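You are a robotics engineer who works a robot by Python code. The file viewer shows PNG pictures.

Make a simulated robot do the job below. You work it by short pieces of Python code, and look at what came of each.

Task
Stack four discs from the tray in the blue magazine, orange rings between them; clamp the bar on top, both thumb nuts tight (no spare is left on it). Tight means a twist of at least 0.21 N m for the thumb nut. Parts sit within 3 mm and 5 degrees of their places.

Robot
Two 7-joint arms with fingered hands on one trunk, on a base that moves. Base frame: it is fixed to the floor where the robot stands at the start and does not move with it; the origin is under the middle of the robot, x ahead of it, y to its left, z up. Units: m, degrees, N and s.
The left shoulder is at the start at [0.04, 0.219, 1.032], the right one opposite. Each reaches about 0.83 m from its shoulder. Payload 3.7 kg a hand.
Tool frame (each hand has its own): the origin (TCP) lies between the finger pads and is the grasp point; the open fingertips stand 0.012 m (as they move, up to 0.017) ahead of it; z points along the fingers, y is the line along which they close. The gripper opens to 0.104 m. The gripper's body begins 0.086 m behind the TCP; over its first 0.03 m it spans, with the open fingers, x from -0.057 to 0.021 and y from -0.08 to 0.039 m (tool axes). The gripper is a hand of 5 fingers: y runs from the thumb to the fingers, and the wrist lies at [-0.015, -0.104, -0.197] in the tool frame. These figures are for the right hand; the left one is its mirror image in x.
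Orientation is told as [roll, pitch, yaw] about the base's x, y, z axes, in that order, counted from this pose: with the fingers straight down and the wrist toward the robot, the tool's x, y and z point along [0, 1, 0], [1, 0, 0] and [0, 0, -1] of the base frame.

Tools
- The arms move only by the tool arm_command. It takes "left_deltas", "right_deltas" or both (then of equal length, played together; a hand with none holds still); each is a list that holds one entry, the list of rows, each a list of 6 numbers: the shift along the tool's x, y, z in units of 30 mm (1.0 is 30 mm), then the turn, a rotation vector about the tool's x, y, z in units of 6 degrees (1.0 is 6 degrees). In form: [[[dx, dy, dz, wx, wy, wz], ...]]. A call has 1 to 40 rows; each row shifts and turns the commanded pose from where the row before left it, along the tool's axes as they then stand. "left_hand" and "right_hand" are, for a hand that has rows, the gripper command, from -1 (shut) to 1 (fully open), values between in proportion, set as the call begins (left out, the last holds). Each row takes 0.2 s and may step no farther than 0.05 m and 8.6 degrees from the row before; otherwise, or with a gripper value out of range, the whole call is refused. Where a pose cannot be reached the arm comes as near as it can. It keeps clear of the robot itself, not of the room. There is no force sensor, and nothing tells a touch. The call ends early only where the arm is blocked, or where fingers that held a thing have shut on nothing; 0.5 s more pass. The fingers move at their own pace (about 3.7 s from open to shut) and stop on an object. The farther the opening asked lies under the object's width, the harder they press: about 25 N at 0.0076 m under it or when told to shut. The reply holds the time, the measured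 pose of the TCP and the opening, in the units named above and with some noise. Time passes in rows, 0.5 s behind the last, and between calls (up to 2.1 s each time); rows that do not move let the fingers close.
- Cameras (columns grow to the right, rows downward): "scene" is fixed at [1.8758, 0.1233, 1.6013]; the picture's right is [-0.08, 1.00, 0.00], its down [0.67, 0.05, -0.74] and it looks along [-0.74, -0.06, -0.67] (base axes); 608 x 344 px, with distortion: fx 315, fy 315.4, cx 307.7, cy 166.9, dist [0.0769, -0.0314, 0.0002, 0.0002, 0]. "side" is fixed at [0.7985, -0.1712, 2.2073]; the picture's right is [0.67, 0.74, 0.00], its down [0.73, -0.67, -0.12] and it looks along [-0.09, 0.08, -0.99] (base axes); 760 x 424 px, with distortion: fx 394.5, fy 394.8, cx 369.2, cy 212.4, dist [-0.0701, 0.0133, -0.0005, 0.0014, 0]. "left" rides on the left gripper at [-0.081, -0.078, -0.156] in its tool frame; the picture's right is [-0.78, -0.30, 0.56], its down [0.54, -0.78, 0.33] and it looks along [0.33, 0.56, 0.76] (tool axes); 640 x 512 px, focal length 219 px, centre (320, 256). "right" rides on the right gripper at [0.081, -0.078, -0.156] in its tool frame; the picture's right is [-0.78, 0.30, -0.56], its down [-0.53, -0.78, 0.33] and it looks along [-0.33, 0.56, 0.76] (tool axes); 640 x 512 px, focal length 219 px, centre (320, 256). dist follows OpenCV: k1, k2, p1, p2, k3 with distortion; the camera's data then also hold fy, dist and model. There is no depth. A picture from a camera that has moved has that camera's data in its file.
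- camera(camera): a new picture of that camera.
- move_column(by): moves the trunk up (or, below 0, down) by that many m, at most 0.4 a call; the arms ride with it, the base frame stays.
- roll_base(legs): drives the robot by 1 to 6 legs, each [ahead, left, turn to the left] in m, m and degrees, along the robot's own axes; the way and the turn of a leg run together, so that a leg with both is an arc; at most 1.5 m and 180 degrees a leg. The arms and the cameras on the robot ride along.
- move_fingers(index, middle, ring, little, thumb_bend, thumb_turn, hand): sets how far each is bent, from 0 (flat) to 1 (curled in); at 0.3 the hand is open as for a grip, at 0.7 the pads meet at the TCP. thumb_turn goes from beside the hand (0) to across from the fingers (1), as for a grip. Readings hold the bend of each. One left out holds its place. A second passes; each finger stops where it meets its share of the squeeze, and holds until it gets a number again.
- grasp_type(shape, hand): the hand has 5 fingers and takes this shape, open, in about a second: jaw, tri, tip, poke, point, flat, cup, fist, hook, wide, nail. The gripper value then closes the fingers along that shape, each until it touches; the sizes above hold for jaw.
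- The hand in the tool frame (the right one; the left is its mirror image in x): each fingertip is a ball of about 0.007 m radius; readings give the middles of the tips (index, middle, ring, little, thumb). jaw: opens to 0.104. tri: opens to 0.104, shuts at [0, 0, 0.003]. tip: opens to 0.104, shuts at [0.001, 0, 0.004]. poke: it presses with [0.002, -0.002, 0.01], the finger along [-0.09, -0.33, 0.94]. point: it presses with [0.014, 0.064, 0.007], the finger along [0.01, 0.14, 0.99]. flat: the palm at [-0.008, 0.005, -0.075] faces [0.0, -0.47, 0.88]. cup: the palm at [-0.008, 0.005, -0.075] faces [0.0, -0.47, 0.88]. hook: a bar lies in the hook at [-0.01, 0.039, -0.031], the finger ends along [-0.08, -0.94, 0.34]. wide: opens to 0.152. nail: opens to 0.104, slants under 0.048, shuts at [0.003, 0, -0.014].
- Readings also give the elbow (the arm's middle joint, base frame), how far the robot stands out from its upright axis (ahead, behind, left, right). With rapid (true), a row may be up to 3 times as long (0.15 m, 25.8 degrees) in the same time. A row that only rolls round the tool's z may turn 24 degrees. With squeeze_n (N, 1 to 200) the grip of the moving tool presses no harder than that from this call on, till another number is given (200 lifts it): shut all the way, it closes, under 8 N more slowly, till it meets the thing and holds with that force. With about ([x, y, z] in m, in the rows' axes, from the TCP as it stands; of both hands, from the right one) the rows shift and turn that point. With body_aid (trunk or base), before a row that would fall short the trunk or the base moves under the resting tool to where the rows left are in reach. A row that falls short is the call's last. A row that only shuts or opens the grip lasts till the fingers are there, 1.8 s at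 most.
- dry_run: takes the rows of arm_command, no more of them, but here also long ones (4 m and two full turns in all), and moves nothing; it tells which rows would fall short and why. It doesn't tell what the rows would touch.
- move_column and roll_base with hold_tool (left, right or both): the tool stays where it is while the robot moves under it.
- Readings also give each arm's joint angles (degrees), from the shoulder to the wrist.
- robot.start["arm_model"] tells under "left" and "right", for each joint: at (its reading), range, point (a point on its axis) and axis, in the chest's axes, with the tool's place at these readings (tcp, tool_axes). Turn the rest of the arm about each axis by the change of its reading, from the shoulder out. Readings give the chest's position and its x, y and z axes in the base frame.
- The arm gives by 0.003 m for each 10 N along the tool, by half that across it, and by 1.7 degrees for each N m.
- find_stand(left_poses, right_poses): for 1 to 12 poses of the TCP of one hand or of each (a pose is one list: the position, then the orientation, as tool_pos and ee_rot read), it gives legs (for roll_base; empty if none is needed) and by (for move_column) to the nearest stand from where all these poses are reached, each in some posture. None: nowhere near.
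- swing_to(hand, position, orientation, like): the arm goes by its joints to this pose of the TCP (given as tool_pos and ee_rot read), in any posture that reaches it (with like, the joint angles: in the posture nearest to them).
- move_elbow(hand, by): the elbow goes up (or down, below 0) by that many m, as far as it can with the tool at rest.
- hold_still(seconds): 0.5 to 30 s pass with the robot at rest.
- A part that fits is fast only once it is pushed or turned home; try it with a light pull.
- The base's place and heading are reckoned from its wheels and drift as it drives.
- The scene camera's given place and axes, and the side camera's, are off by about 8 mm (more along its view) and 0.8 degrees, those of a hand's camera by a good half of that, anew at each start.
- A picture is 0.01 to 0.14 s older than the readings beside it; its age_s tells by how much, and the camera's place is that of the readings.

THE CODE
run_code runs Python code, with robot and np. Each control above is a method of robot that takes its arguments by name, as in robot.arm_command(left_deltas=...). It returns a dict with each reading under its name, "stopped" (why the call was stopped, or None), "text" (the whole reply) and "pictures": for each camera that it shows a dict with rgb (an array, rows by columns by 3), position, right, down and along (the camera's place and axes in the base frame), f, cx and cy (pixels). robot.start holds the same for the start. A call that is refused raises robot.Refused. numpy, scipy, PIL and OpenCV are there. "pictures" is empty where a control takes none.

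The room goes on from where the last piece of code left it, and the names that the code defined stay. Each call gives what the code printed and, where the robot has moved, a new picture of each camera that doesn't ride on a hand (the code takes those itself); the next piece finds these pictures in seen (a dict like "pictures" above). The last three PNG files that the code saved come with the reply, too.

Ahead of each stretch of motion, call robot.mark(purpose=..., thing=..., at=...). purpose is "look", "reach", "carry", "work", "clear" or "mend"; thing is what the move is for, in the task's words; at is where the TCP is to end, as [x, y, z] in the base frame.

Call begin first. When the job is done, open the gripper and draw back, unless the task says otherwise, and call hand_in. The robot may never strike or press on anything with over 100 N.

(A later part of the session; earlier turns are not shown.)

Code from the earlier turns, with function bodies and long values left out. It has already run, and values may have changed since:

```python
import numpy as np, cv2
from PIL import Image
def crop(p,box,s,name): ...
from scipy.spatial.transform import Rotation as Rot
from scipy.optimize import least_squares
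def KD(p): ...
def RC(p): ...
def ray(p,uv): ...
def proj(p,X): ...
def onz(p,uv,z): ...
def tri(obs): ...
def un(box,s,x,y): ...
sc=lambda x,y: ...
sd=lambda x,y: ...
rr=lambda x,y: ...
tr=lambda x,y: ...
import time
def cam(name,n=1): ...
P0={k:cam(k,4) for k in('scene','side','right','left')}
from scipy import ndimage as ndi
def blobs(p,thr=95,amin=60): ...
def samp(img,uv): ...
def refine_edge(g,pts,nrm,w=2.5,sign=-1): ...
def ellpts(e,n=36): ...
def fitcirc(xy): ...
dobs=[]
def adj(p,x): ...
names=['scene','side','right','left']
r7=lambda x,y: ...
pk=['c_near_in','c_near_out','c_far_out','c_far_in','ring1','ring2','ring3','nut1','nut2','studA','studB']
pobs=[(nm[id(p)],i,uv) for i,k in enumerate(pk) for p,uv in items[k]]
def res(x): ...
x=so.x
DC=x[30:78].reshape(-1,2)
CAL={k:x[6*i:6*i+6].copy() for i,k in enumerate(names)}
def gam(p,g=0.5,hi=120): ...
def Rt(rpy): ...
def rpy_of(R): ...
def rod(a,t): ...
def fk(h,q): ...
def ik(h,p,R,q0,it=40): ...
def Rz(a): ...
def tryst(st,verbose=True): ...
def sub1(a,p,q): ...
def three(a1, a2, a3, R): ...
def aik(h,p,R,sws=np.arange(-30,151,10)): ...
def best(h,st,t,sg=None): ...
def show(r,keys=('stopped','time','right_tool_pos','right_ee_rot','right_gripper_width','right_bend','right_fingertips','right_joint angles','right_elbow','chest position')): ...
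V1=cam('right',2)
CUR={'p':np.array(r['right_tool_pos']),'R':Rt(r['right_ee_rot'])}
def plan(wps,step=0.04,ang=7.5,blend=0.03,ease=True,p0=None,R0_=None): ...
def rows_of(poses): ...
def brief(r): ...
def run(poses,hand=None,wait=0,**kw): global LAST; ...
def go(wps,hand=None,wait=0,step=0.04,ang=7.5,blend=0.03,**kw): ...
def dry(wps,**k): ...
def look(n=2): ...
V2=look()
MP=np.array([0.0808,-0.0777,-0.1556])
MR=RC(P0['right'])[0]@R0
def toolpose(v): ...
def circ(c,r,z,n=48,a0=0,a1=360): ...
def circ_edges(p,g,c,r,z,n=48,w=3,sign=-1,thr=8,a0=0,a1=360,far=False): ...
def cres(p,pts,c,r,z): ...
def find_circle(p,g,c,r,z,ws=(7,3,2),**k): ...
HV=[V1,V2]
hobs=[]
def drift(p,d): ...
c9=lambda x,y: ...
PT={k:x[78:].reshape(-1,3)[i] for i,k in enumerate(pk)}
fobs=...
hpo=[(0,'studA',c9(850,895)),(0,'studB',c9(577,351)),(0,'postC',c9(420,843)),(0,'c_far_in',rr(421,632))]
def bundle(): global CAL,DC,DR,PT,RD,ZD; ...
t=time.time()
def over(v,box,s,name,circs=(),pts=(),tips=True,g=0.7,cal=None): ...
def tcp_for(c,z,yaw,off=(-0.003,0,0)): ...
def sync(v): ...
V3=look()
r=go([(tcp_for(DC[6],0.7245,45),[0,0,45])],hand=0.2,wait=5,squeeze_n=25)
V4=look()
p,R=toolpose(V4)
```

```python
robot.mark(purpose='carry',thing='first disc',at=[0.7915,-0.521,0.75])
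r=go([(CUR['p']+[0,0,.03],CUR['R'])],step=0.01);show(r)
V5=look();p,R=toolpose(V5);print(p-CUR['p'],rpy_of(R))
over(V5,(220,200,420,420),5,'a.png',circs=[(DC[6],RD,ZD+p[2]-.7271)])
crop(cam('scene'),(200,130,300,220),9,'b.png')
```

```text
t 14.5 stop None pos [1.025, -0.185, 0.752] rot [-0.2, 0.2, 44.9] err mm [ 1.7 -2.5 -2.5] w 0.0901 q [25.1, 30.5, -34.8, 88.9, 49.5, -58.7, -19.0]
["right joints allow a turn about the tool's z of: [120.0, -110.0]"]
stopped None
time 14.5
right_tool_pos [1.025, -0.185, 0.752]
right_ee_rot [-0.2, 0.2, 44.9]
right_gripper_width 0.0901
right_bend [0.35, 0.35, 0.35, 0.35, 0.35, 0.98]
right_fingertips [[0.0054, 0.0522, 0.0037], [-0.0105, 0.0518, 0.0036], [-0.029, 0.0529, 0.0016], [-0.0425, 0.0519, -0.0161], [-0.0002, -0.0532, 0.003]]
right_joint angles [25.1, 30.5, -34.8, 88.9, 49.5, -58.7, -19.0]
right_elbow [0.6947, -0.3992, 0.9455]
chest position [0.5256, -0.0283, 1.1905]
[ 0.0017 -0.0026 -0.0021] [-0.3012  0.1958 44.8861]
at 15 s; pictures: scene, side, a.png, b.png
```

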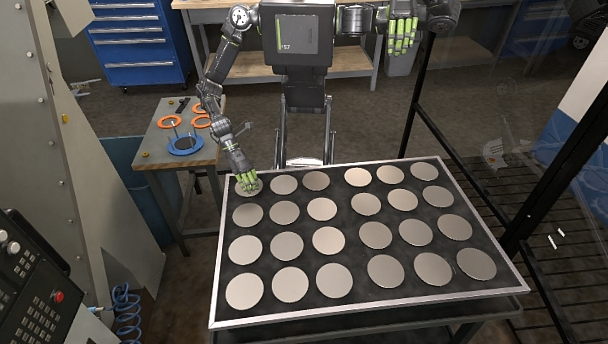

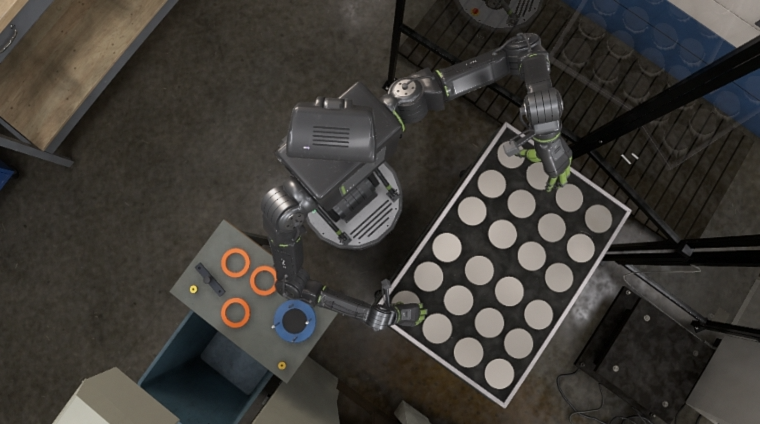

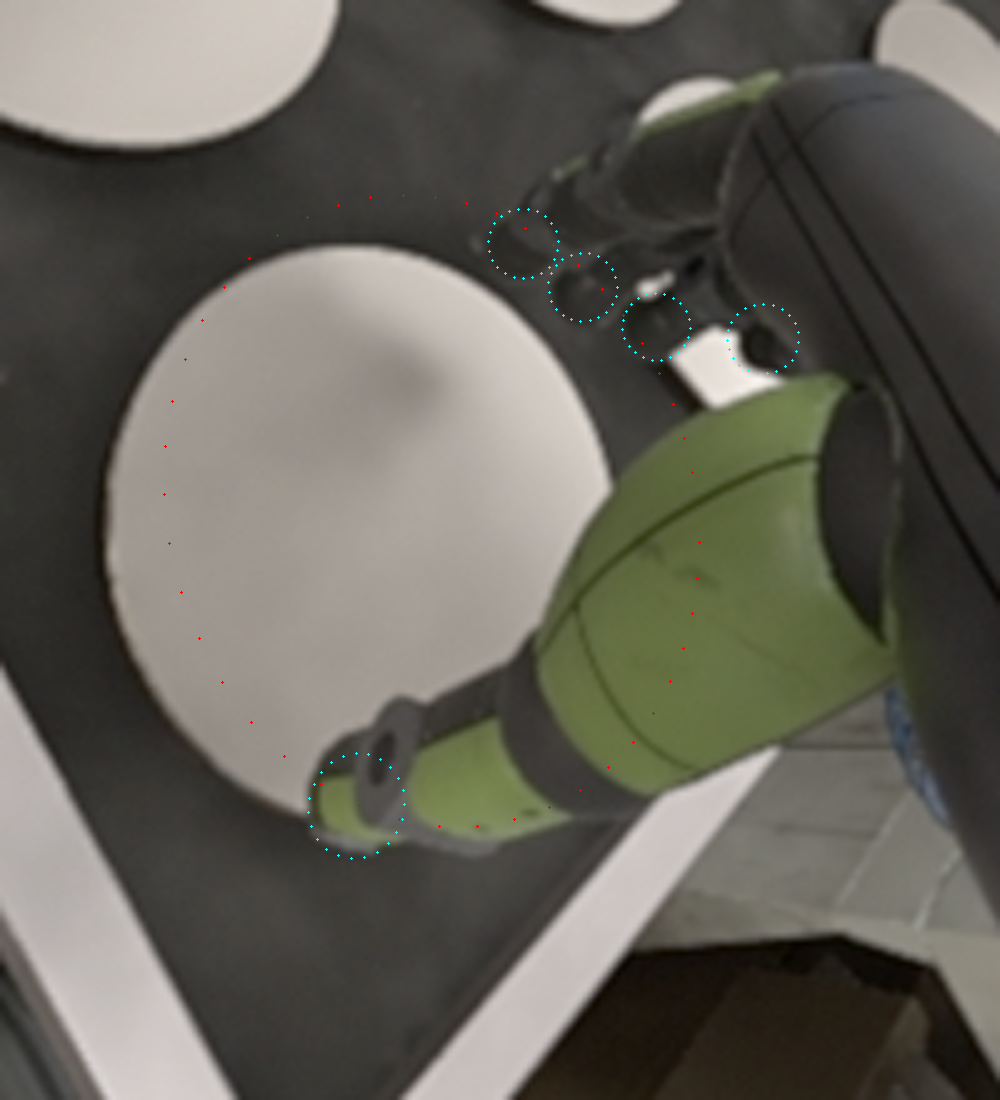

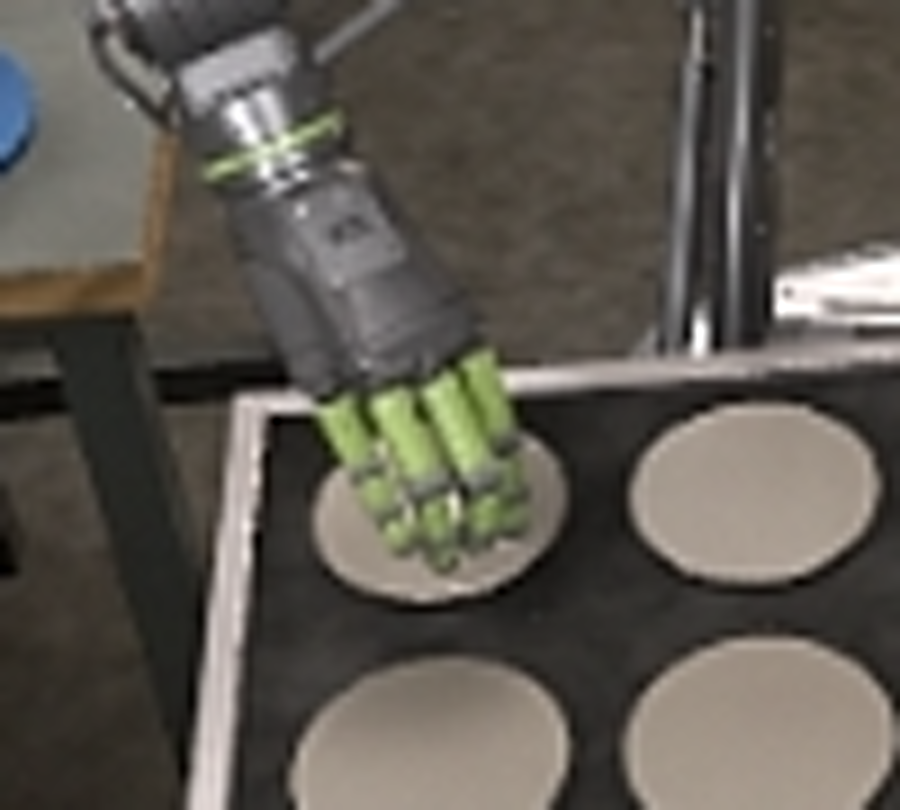

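```python
def A(v): 
    p=adj(v,CAL[v['name']]);return p if v['name']=='right' else drift(p,DR)
def peak(v,uv,w=3):
    g=ndi.gaussian_filter(v['rgb'].mean(2),0.8);x,y=np.round(uv).astype(int);s=g[y-w:y+w+1,x-w:x+w+1]
    s2=cv2.resize(s,None,fx=10,fy=10,interpolation=cv2.INTER_CUBIC);s2=np.clip(s2-(s2.max()+np.median(s2))/2,0,None)
    cy,cx=ndi.center_of_mass(s2);return np.array([x-w+(cx+.5)/10-.5,y-w+(cy+.5)/10-.5])
for a,b in(((298,359),(289,251)),((512,317),(554,237)),((592,523),(656,483)),((549,394),(598,328))):
    o=[(A(V2),peak(V2,rr(*a),2)),(A(V3),peak(V3,rr(*b),2))];X,e=tri(o)
    o+=[(A(v),peak(v,proj(A(v),X)[0],2)) for v in(V4,V5)];print(X,tri(o)[0])
# side of the near discs: dark band's lower edge
for v in(V3,V4,V5,V2):
  for j in(10,14,7):
    p=A(v);C=RC(p)[1];a=np.degrees(np.arctan2(*(C[:2]-DC[j])[::-1]));g=v['rgb'].mean(2)
    hs=np.arange(-.004,.017,.001);print(j,np.array([samp(g,proj(p,circ(DC[j],.0548,ZD-h,20,a-35,a+35))).mean() for h in hs]).round().astype(int))
f=find_circle(A(V5),V5['rgb'].mean(2),DC[6],.055,ZD);print(f[0]-DC[6],f[1])
crop(gam(V4,.6,160),(300,215,390,295),12,'a.png');crop(gam(V4,.6,160),(260,330,340,400),12,'b.png');crop(gam(V3,.6,120),(130,50,320,230),6,'c.png')
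```

```text
[ 0.9371 -0.0196  0.7205] [ 0.9373 -0.0195  0.72  ]
[1.067  0.0241 0.718 ] [1.0671 0.0242 0.7174]
[ 1.0734 -0.134   0.7171] [ 1.0752 -0.1332  0.7142]
[ 1.0729 -0.0385  0.7193] [ 1.073  -0.0386  0.7188]
10 [139 113  80  48  24  11  10  11  11  12  14  17  19  21  21  22  22  23  23  24  24]
14 [102 116 119  77  30  18  19  19  18  18  19  22  26  28  29  30  32  34  35  37  38]
7 [206 202 183 142  90  43  18  14  14  15  16  18  23  28  31  31  32  33  34  36  38]
10 [147 124  92  59  31  14  10  11  11  11  13  17  20  22  22  23  23  24  24  25  25]
14 [102 110 125 103  48  19  19  19  19  19  19  21  26  29  30  31  33  34  36  37  38]
7 [208 206 189 152 100  50  22  14  15  15  16  18  23  28  31  32  33  34  35  37  39]
10 [150 144 128 106  78  51  30  15  10   9   9  11  13  16  18  19  20  20  21  21  21]
14 [ 96  96 100 109 106  75  36  17  16  16  16  16  17  20  23  25  26  26  28  29  31]
7 [198 199 196 181 151 110  65  32  16  11  12  13  15  20  24  27  29  29  30  31  32]
10 [153 142 124 103  80  57  37  22  14   9   9  11  14  16  18  20  21  21  22  22  22]
14 [101 105 106  94  68  40  19  13  13  14  15  17  20  23  25  26  27  27  28  29  31]
7 [201 192 174 144 107  71  40  20  10   8  10  14  18  22  25  27  27  28  28  28  28]
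[-0.0005 -0.001 ] 0.05411450583554685
at 15 s; pictures: a.png, b.png, c.png
```

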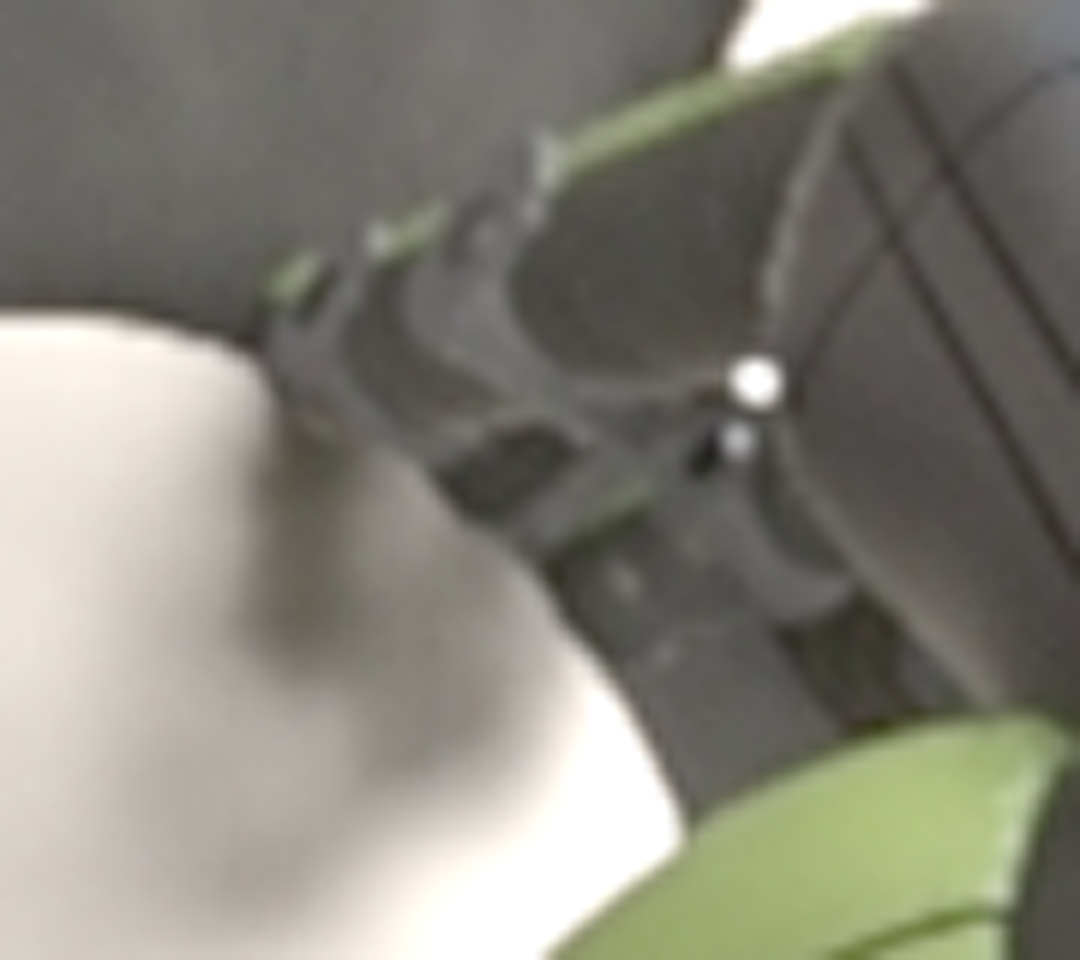

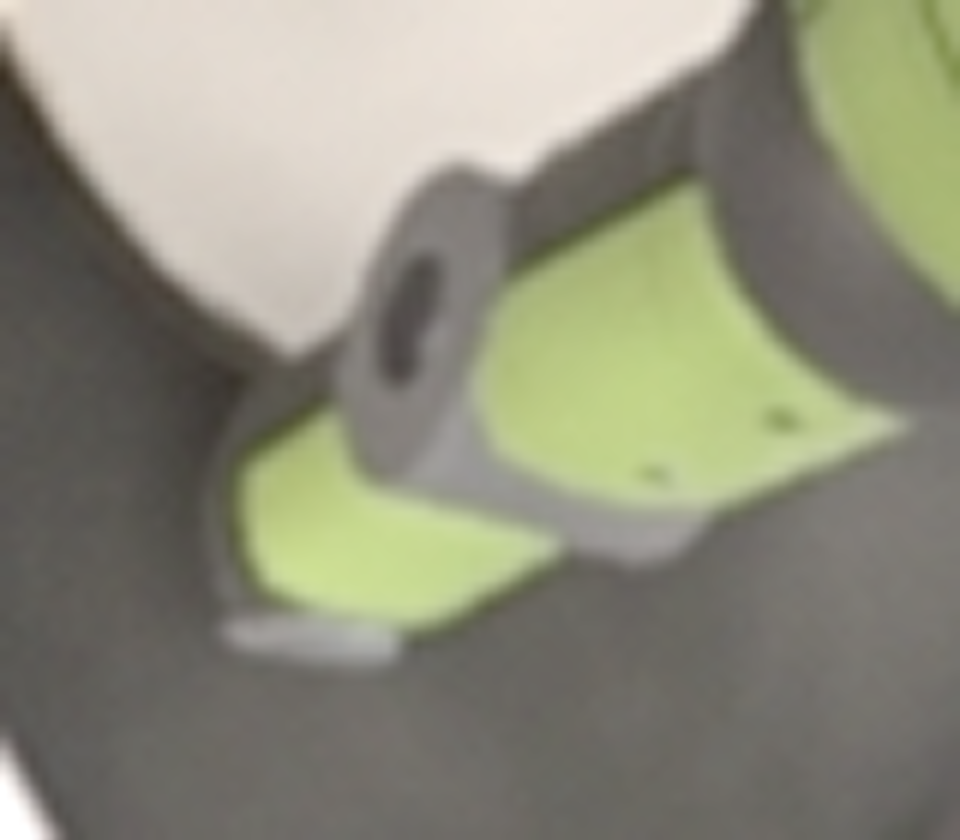

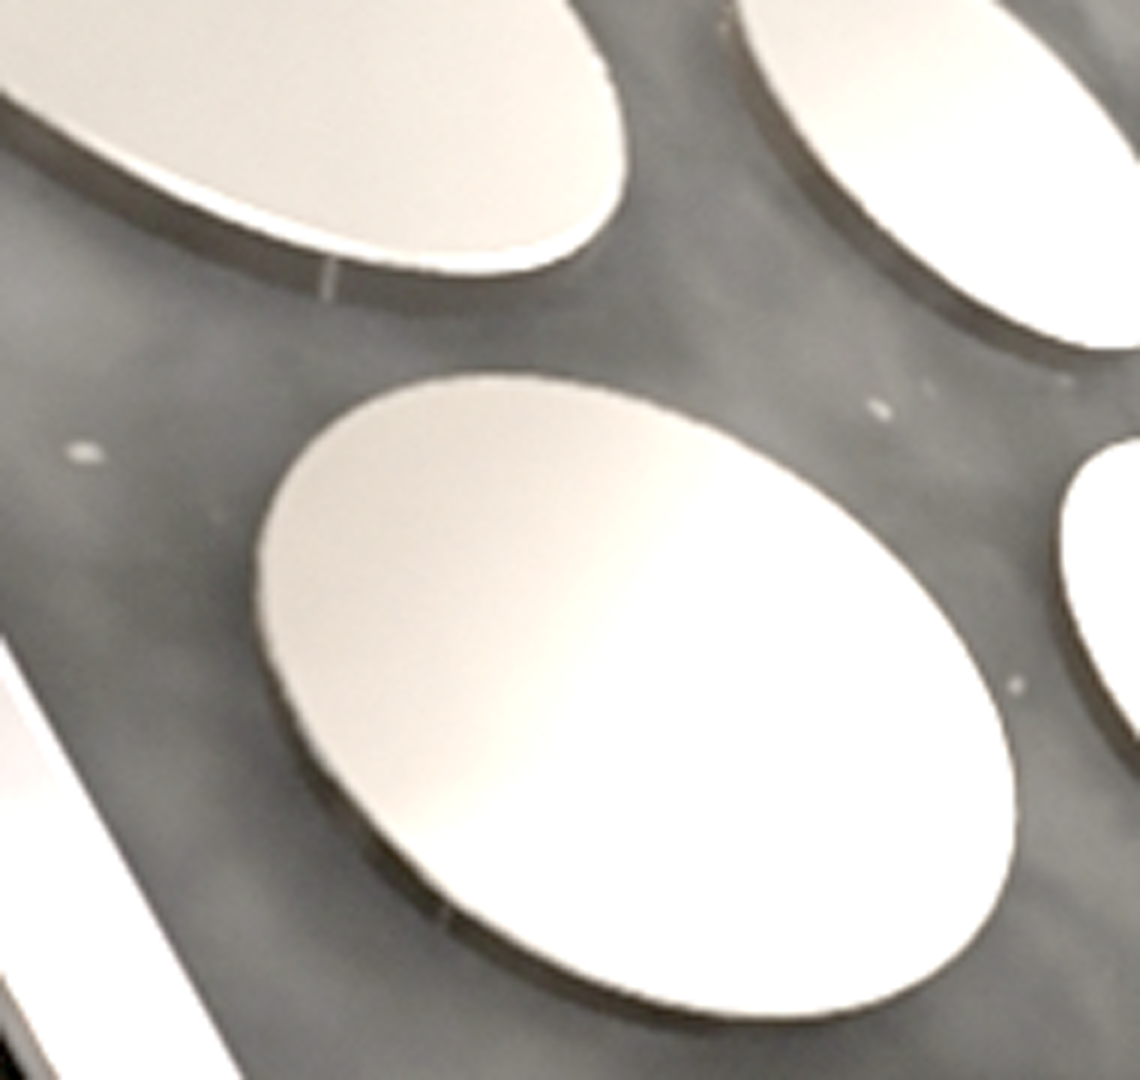

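```python
def toolcam(cal=None):
    p=dict(position=MP,right=MR[0],down=MR[1],along=MR[2],f=219.1,cx=320.,cy=256.);return adj(p,CAL['right'] if cal is None else cal)
TC=toolcam()
def onx(uv,xv):
    C,d=ray(TC,uv);return C+d[0]*(xv-C[0])/d[0,0]
u5=lambda x,y:un((220,200),5,x,y)
for v,uv,nail in((V3,u5(400,907),u5(315,1037)),(V4,u5(371,776),u5(330,916)),(V5,u5(381,757),u5(345,843))):
    t=np.array(v['rd']['right_fingertips'][4])
    for xv in(.007,.010):
        j=onx(uv,xv);print(t,j,np.linalg.norm((t-j)[1:]),np.degrees(np.arctan2((t-j)[1],(t-j)[2])),'nail',onx(nail,0))
a12=lambda x,y:un((300,215),12,x,y)
print(onx(a12(315,290),.013),onx(a12(475,230),.014))
crop(gam(V5,.6,130),(300,205,390,295),12,'a.png');crop(gam(V5,.6,160),(260,330,340,400),12,'b.png')
crop(gam(cam('scene',2),.6,200),(370,0,440,70),14,'c.png')
```

```text
[ 0.0001 -0.0732 -0.0071] [ 0.007  -0.0661 -0.0308] 0.024741517885948198 -16.618109783091942 nail [ 0.     -0.081  -0.0078]
[ 0.0001 -0.0732 -0.0071] [ 0.01   -0.0666 -0.036 ] 0.029691270766845617 -12.897161985184153 nail [ 0.     -0.081  -0.0078]
[ 0.0007 -0.0591  0.0016] [ 0.007  -0.0516 -0.0128] 0.016227742716854548 -27.533083797184048 nail [ 0.     -0.0678 -0.0009]
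[ 0.0007 -0.0591  0.0016] [ 0.01   -0.0526 -0.0188] 0.02136775863612884 -17.570984276177388 nail [ 0.     -0.0678 -0.0009]
[-0.0002 -0.0532  0.003 ] [ 0.007  -0.0491 -0.0138] 0.017275606859839397 -13.775099962802507 nail [ 0.     -0.0585  0.0021]
[-0.0002 -0.0532  0.003 ] [ 0.01   -0.0502 -0.0197] 0.022910533029762984 -7.419724829472037 nail [ 0.     -0.0585  0.0021]
[ 0.013   0.0527 -0.0088] [ 0.014   0.0447 -0.0331]
at 15 s; pictures: a.png, b.png, c.png
```

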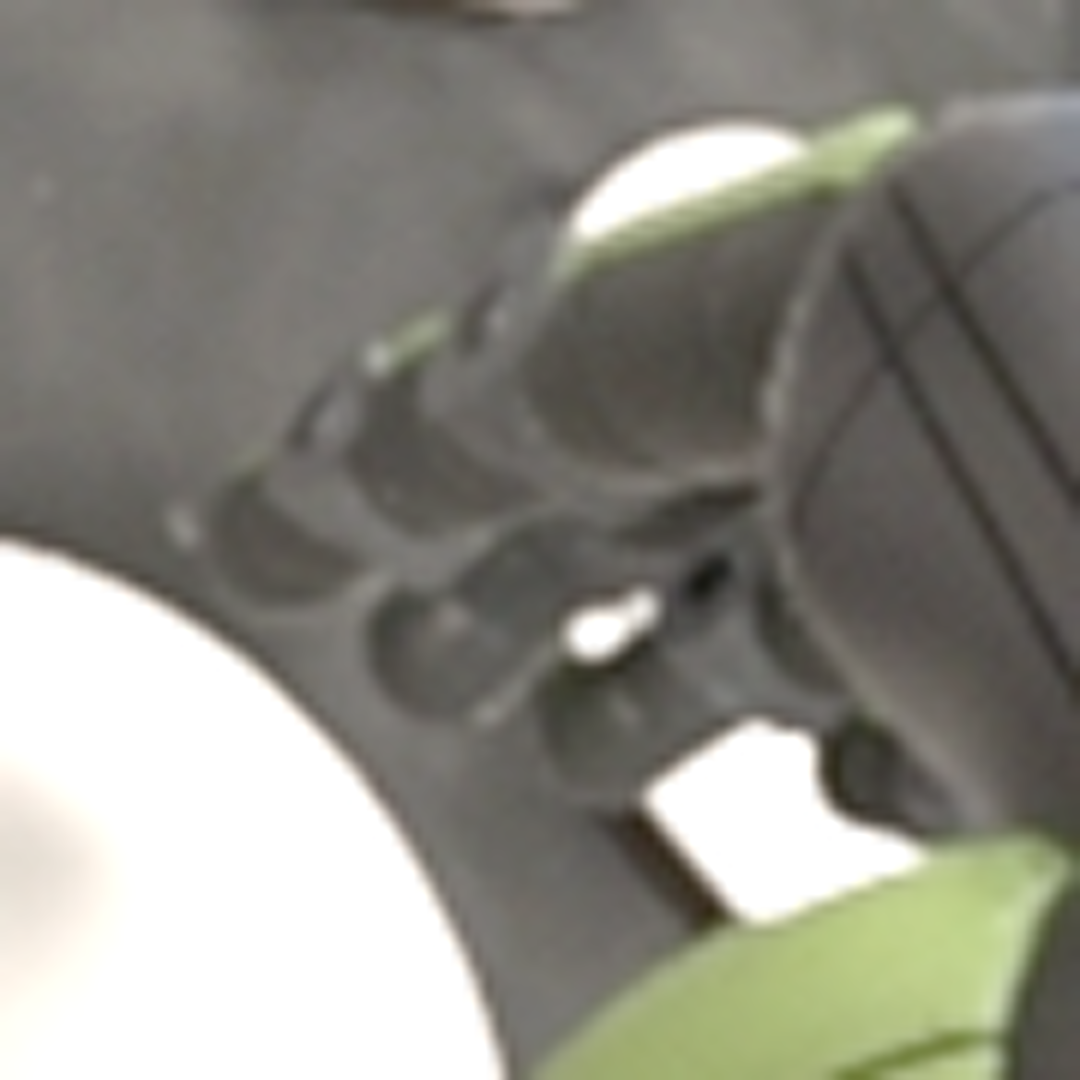

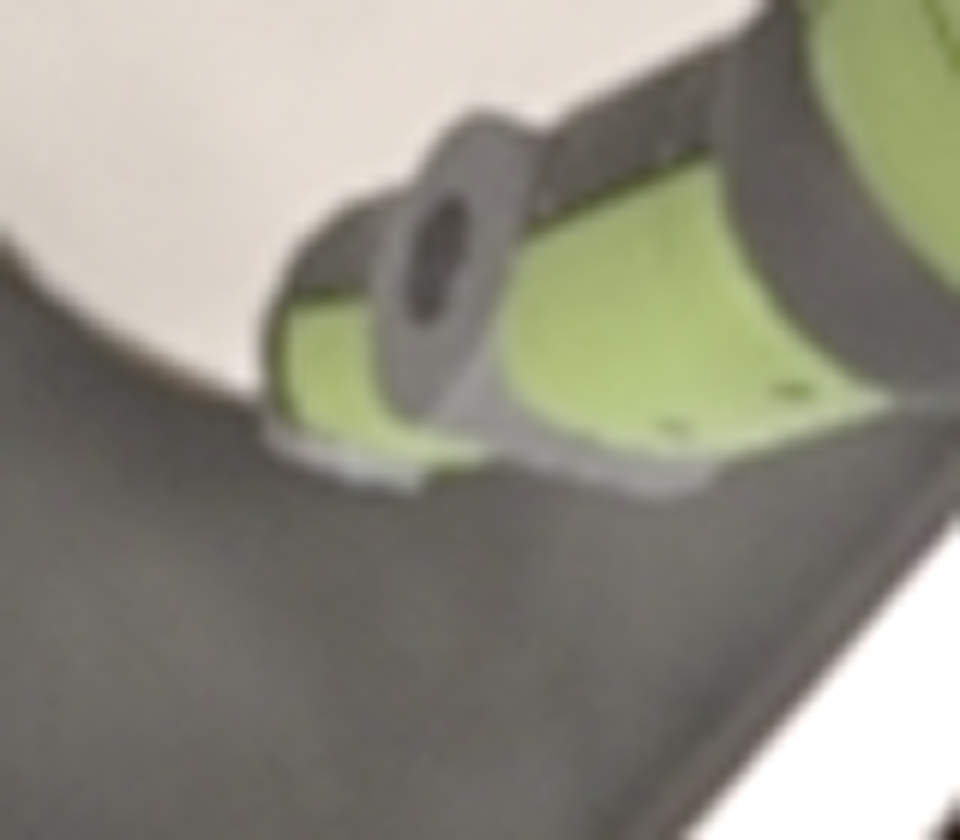

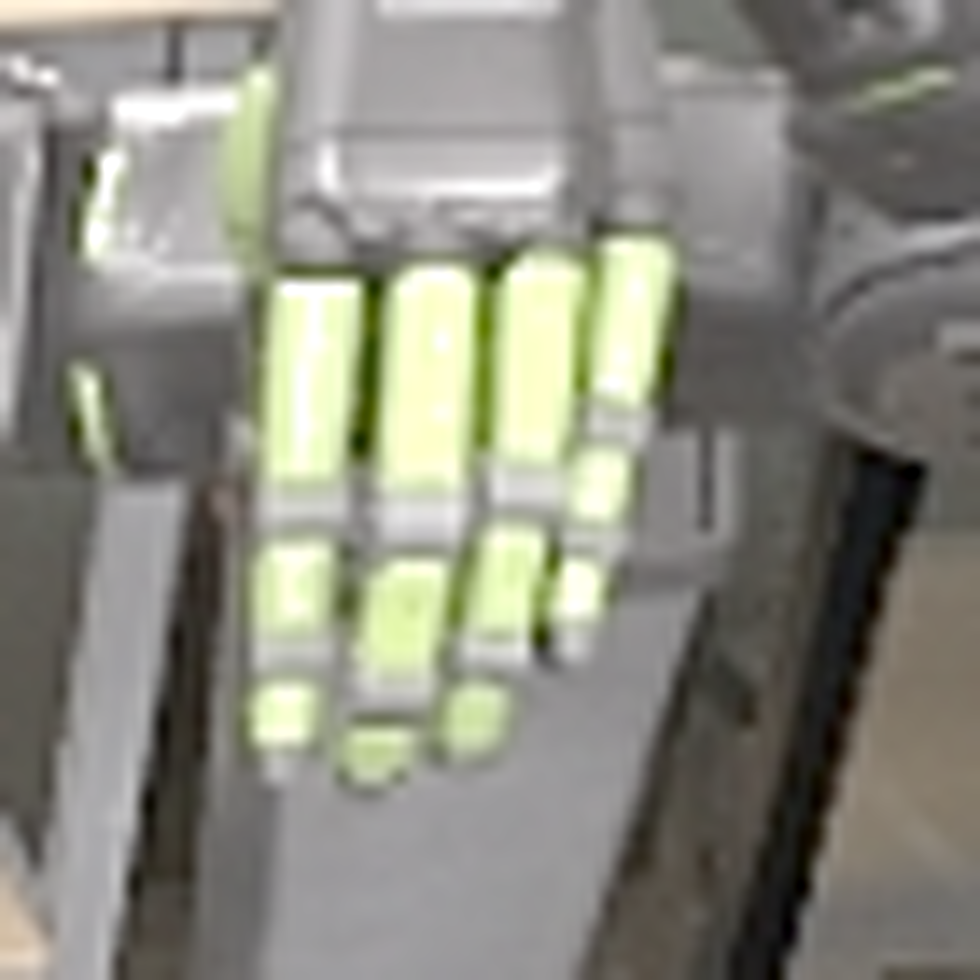

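```python
CUR['p']=CUR['p']+[.0007,-.0014,-.0012];CUR['R']=Rt([-.25,.09,45.02])
def Rg(yaw,tx=0,ty=0): return Rt([0,0,yaw])@Rot.from_rotvec(np.radians([tx,ty,0])).as_matrix()   # tx>0: fingers lower
def tipsw(v):
    p,R=toolpose(v);return p+np.array(v['rd']['right_fingertips'])@R.T
def state(v):
    p,R=toolpose(v);print('pose',p,'err(tool) mm',(R.T@(p-CUR['p'])*1e3).round(1),'rot err',np.degrees(Rot.from_matrix(CUR['R'].T@R).as_rotvec()).round(2));print(' tips',v['rd']['right_fingertips'],v['rd']['right_bend'],'z',tipsw(v)[:,2])
c=DC[6]+[-.0005,-.001]
robot.mark(purpose='mend',thing='first disc',at=list(tcp_for(c,.7225,45,(-.003,.006,0))))
R=Rg(45,1.2)
ps=plan([(tcp_for(c,.745,45,(-.003,.004,0)),R)],step=.002)
ps+=plan([(tcp_for(c,.7225,45,(-.003,.006,0)),R)],step=.008,p0=ps[-1][0],R0_=R)
r=run(ps,hand=0.70);V6=look();state(V6)
over(V6,(220,200,420,420),4,'a.png',circs=[(c,RD,ZD)])
r=run([],hand=-1,wait=5,squeeze_n=30);V7=look();state(V7)
over(V7,(220,200,420,420),5,'b.png',circs=[(c,RD,ZD)])
```

```text
t 17.0 stop None pos [1.0175, -0.1892, 0.7219] rot [0.2, 1.4, 44.9] err mm [-1.  -1.5 -0.6] w 0.1282 q [23.8, 29.6, -35.8, 84.9, 49.4, -55.8, -21.4]
["right joints allow a turn about the tool's z of: [110.0, -90.0]"]
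pose [ 1.0183 -0.1873  0.7229] err(tool) mm [ 0.5  0.2 -0.4] rot err [0.19 0.09 0.08]
 tips [[0.0059, 0.0707, -0.0049], [-0.0107, 0.0717, -0.0029], [-0.0282, 0.072, -0.007], [-0.0417, 0.0659, -0.0249], [-0.0003, -0.0725, -0.0055]] [0.23, 0.23, 0.22, 0.18, 0.0, 1.0] z [0.7261 0.7241 0.7281 0.7462 0.7302]
t 20.1 stop None pos [1.0176, -0.1898, 0.7223] rot [0.0, 1.3, 45.1] err mm [-0.9 -2.1 -0.2] w 0.1069 q [23.8, 29.8, -35.7, 85.1, 49.6, -55.8, -21.6]
["right joints allow a turn about the tool's z of: [110.0, -90.0]"]
pose [ 1.0166 -0.1882  0.7232] err(tool) mm [ 1.  -1.7 -0.7] rot err [ 0.06  0.02 -0.02]
 tips [[0.0059, 0.0658, -0.0038], [-0.0106, 0.0674, -0.0002], [-0.0279, 0.0616, -0.0014], [-0.0437, 0.0598, -0.0213], [0.0009, -0.0509, 0.0042]] [0.27, 0.26, 0.28, 0.27, 0.34, 0.97] z [0.7256 0.7219 0.7232 0.7432 0.7201]
at 20 s; pictures: scene, side, a.png, b.png
```

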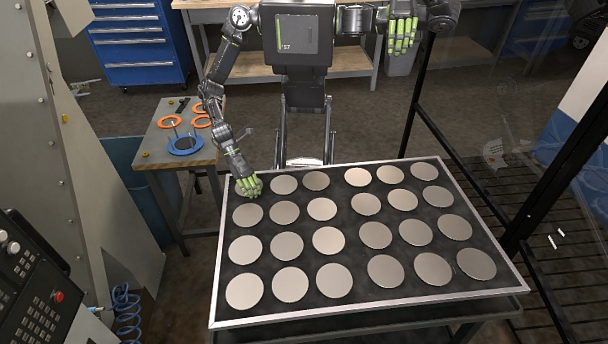

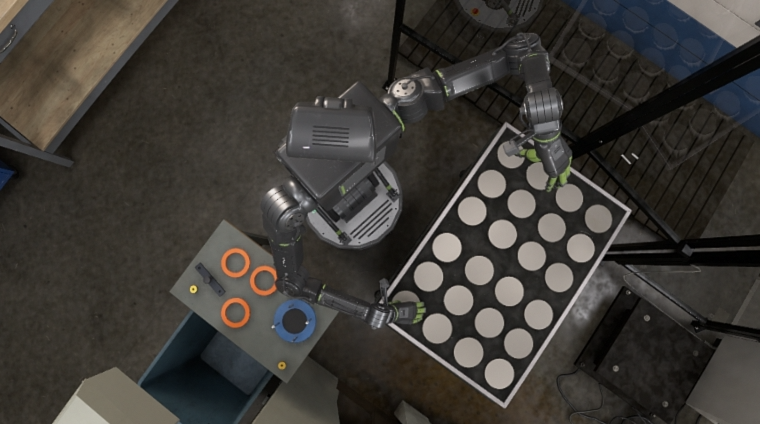

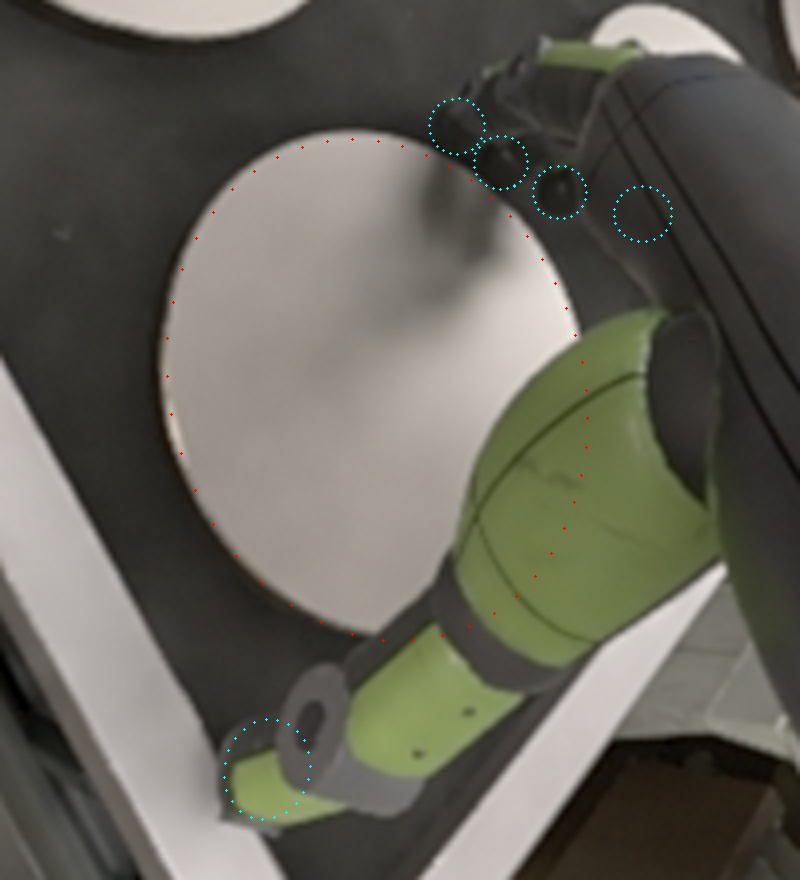

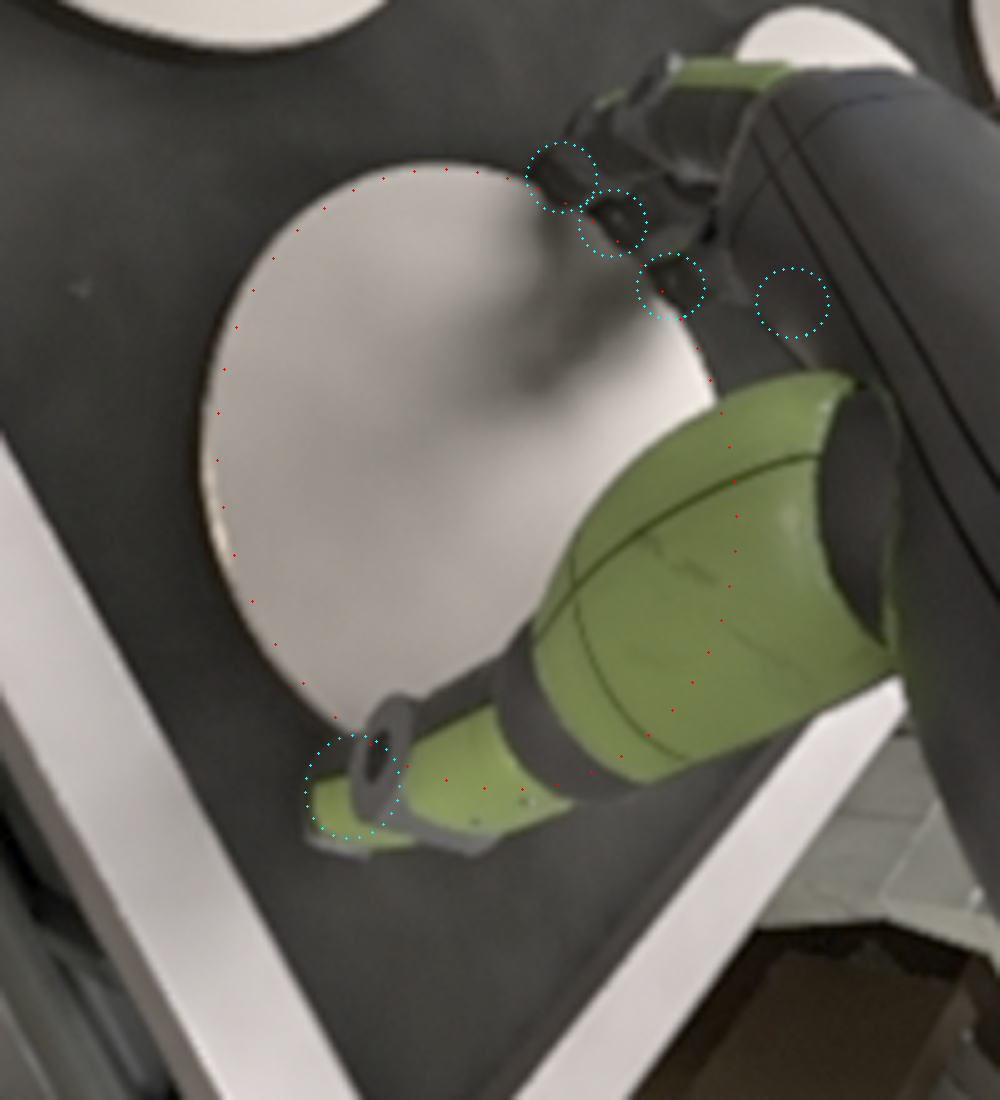

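```python
robot.mark(purpose='carry',thing='first disc',at=[0.7915,-0.521,0.75])
r=go([(CUR['p']+[0,0,.022],CUR['R'])],step=0.008)
V8=look();state(V8);p,R=toolpose(V8)
over(V8,(220,200,420,420),5,'a.png',circs=[(c,RD,ZD+p[2]-.7232)])
crop(cam('scene'),(200,130,300,220),9,'b.png')
```

```text
t 21.2 stop stopped in row 4 (right hand): the held thing left the tool; the commanded pose is now the measured one pos [1.0184, -0.1881, 0.7428] rot [0.1, 1.2, 45.0] err mm [-0.1 -0.4 -1.7] w 0.0443 q [24.5, 30.8, -35.1, 88.4, 49.5, -58.5, -19.3]
["right joints allow a turn about the tool's z of: [120.0, -100.0]", 'stopped in row 4 (right hand): the held thing left the tool; the commanded pose is now the measured one']
Traceback (most recent call last):
  File "code23", line 3, in <module>
    r=go([(CUR['p']+[0,0,.022],CUR['R'])],step=0.008)
  File "code13", line 45, in go
    def go(wps,hand=None,wait=0,step=0.04,ang=7.5,blend=0.03,**kw): return run(plan(wps,step,ang,blend),hand,wait,**kw)
                                                                           ~~~^^^^^^^^^^^^^^^^^^^^^^^^^^^^^^^^^^^^^^^^^
  File "code13", line 43, in run
    if r['stopped']: raise RuntimeError(r['stopped'])
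                     ^^^^^^^^^^^^^^^^^^^^^^^^^^^^^^^^
RuntimeError: stopped in row 4 (right hand): the held thing left the tool; the commanded pose is now the measured one
at 21 s; pictures: scene, side
```

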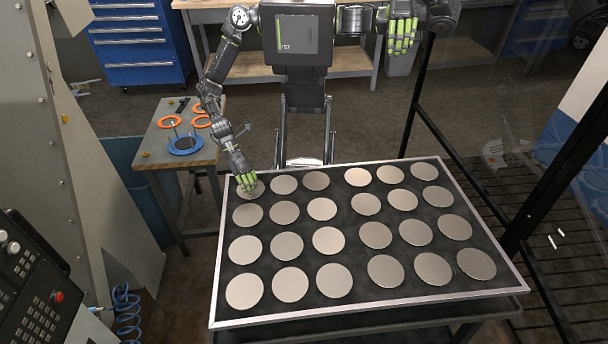

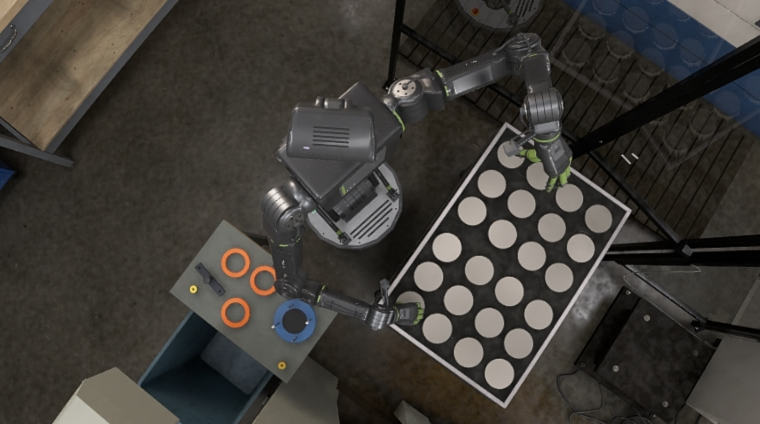

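```python
V8=look();state(V8);CUR['p'],CUR['R']=toolpose(V8)
over(V8,(200,160,440,420),4,'a.png',circs=[(c,RD,ZD),(DC[10],RD,ZD),(DC[3],RD,ZD),(DC[7],RD,ZD)])
s1=cam('scene');over(s1,(200,130,320,240),8,'b.png',circs=[(c,RD,ZD),(DC[10],RD,ZD),(DC[3],RD,ZD),(DC[7],RD,ZD)])
print(V7['rd']['text'])
```

```text
pose [ 1.0179 -0.1894  0.744 ] err(tool) mm [-0.7 -1.6  0.6] rot err [-0.04 -0.01  0.06]
 tips [[0.0053, 0.0391, 0.003], [-0.011, 0.037, 0.0045], [-0.0275, 0.0547, 0.0015], [-0.0435, 0.0501, -0.0152], [0.0017, -0.0061, -0.0006]] [0.45, 0.47, 0.33, 0.38, 0.65, 1.0] z [0.7402 0.7387 0.7414 0.7582 0.7447]
time: 20.1
left_tool_pos: [0.9239, 0.2838, 1.2439]
left_ee_rot: [-0.2, 0.1, -0.1]
left_gripper_width: 0.1033
left_shape: jaw
left_bend: [0.3, 0.3, 0.3, 0.3, 0.3, 0.97]
left_fingertips: [[-0.0058, 0.0574, 0.0036], [0.011, 0.059, 0.0039], [0.0278, 0.0602, 0.0], [0.0431, 0.0566, -0.0188], [0.0004, -0.0595, 0.0018]]
left_joint angles: [112.8, 68.1, -63.3, 112.9, -89.7, 104.4, -136.4]
left_elbow: [0.6862, 0.477, 1.2537]
right_tool_pos: [1.0176, -0.1898, 0.7223]
right_ee_rot: [0.0, 1.3, 45.1]
right_gripper_width: 0.1069
right_shape: wide
right_bend: [0.27, 0.26, 0.28, 0.27, 0.34, 0.97]
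right_fingertips: [[0.0059, 0.0658, -0.0038], [-0.0106, 0.0674, -0.0002], [-0.0279, 0.0616, -0.0014], [-0.0437, 0.0598, -0.0213], [0.0009, -0.0509, 0.0042]]
right_joint angles: [23.8, 29.8, -35.7, 85.1, 49.6, -55.8, -21.6]
right_elbow: [0.693, -0.396, 0.9401]
right joints allow a turn about the tool's z of: [110.0, -90.0]
trunk travel left (down, up): [-0.429, 0.043]
robot x, y, heading: [0.5224, -0.0285, -0.2]
stands out: [0.577, 0.324, 0.581, 0.444]
chest position: [0.5254, -0.026, 1.19]
chest axes: [[1.0, -0.0031, -0.001], [0.0031, 1.0, -0.0008], [0.001, 0.0008, 1.0]]
at 24 s; pictures: a.png, b.png
```

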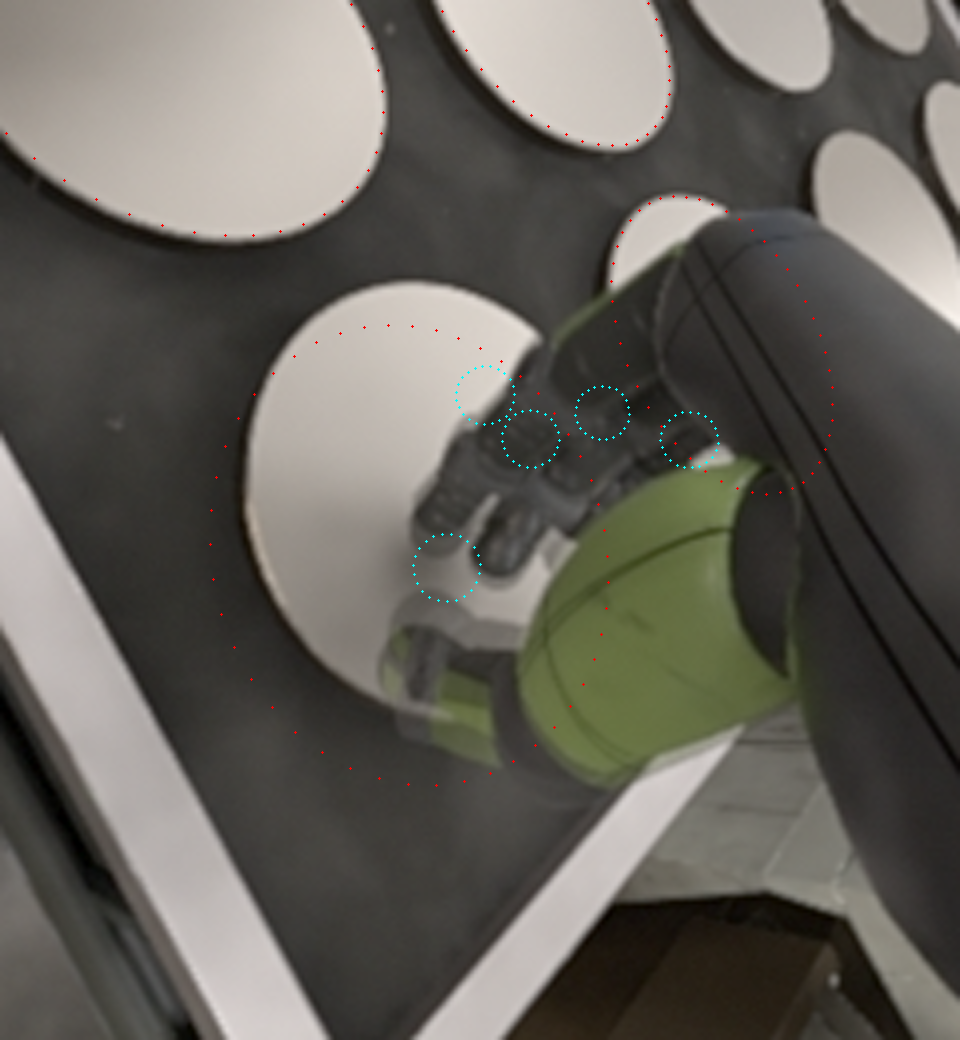

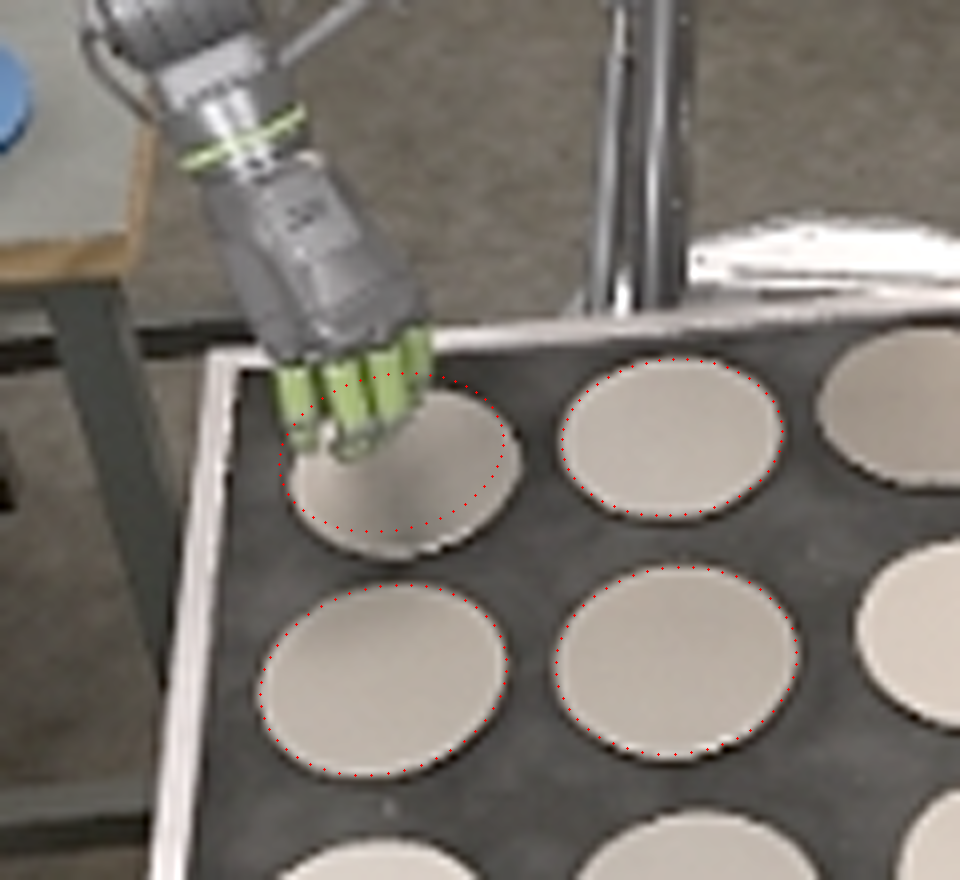

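```python
V8=look(1)
f=find_circle(A(V8),V8['rgb'].mean(2),c+[.013,.012],.0545,ZD,a0=40,a1=230);c=f[0];print(f[0],f[1],len(f[2]))
robot.mark(purpose='mend',thing='first disc',at=list(tcp_for(c,.7165,58,(-.003,.005,0))))
R=Rg(58,2.3,-2.5)
ps=plan([(tcp_for(c,.744,58,(-.003,.005,0)),R)],ang=1.0)
r=run(ps,hand=0.70)
r=go([(tcp_for(c,.7165,58,(-.003,.005,0)),R)],step=.007)
V9=look();state(V9)
over(V9,(220,200,420,420),5,'a.png',circs=[(c,RD,ZD)])
```

```text
[ 1.0369 -0.1766] 0.0548216609234437 44
t 27.3 stop None pos [1.0322, -0.1785, 0.7413] rot [-2.4, 2.4, 58.0] err mm [ 0.5  0.8 -2.7] w 0.1289 q [30.5, 28.9, -38.9, 81.4, 57.1, -60.3, -35.3]
["right joints allow a turn about the tool's z of: [120.0, -80.0]"]
t 28.8 stop None pos [1.0342, -0.1786, 0.7185] rot [-2.5, 1.7, 57.9] err mm [2.5 0.7 2. ] w 0.1296 q [29.5, 27.5, -39.1, 77.1, 57.8, -56.7, -38.9]
["right joints allow a turn about the tool's z of: [110.0, -70.0]"]
pose [ 1.0322 -0.1775  0.7193] err(tool) mm [ 0.4  1.7 -2.9] rot err [-0.65 -0.06  0.12]
 tips [[0.0063, 0.0711, -0.0048], [-0.0109, 0.0708, -0.0041], [-0.0278, 0.0719, -0.0076], [-0.0436, 0.0682, -0.028], [0.0001, -0.0718, -0.0047]] [0.23, 0.23, 0.22, 0.15, 0.0, 1.0] z [0.7218 0.7219 0.7261 0.7473 0.7261]
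at 29 s; pictures: scene, side, a.png
```

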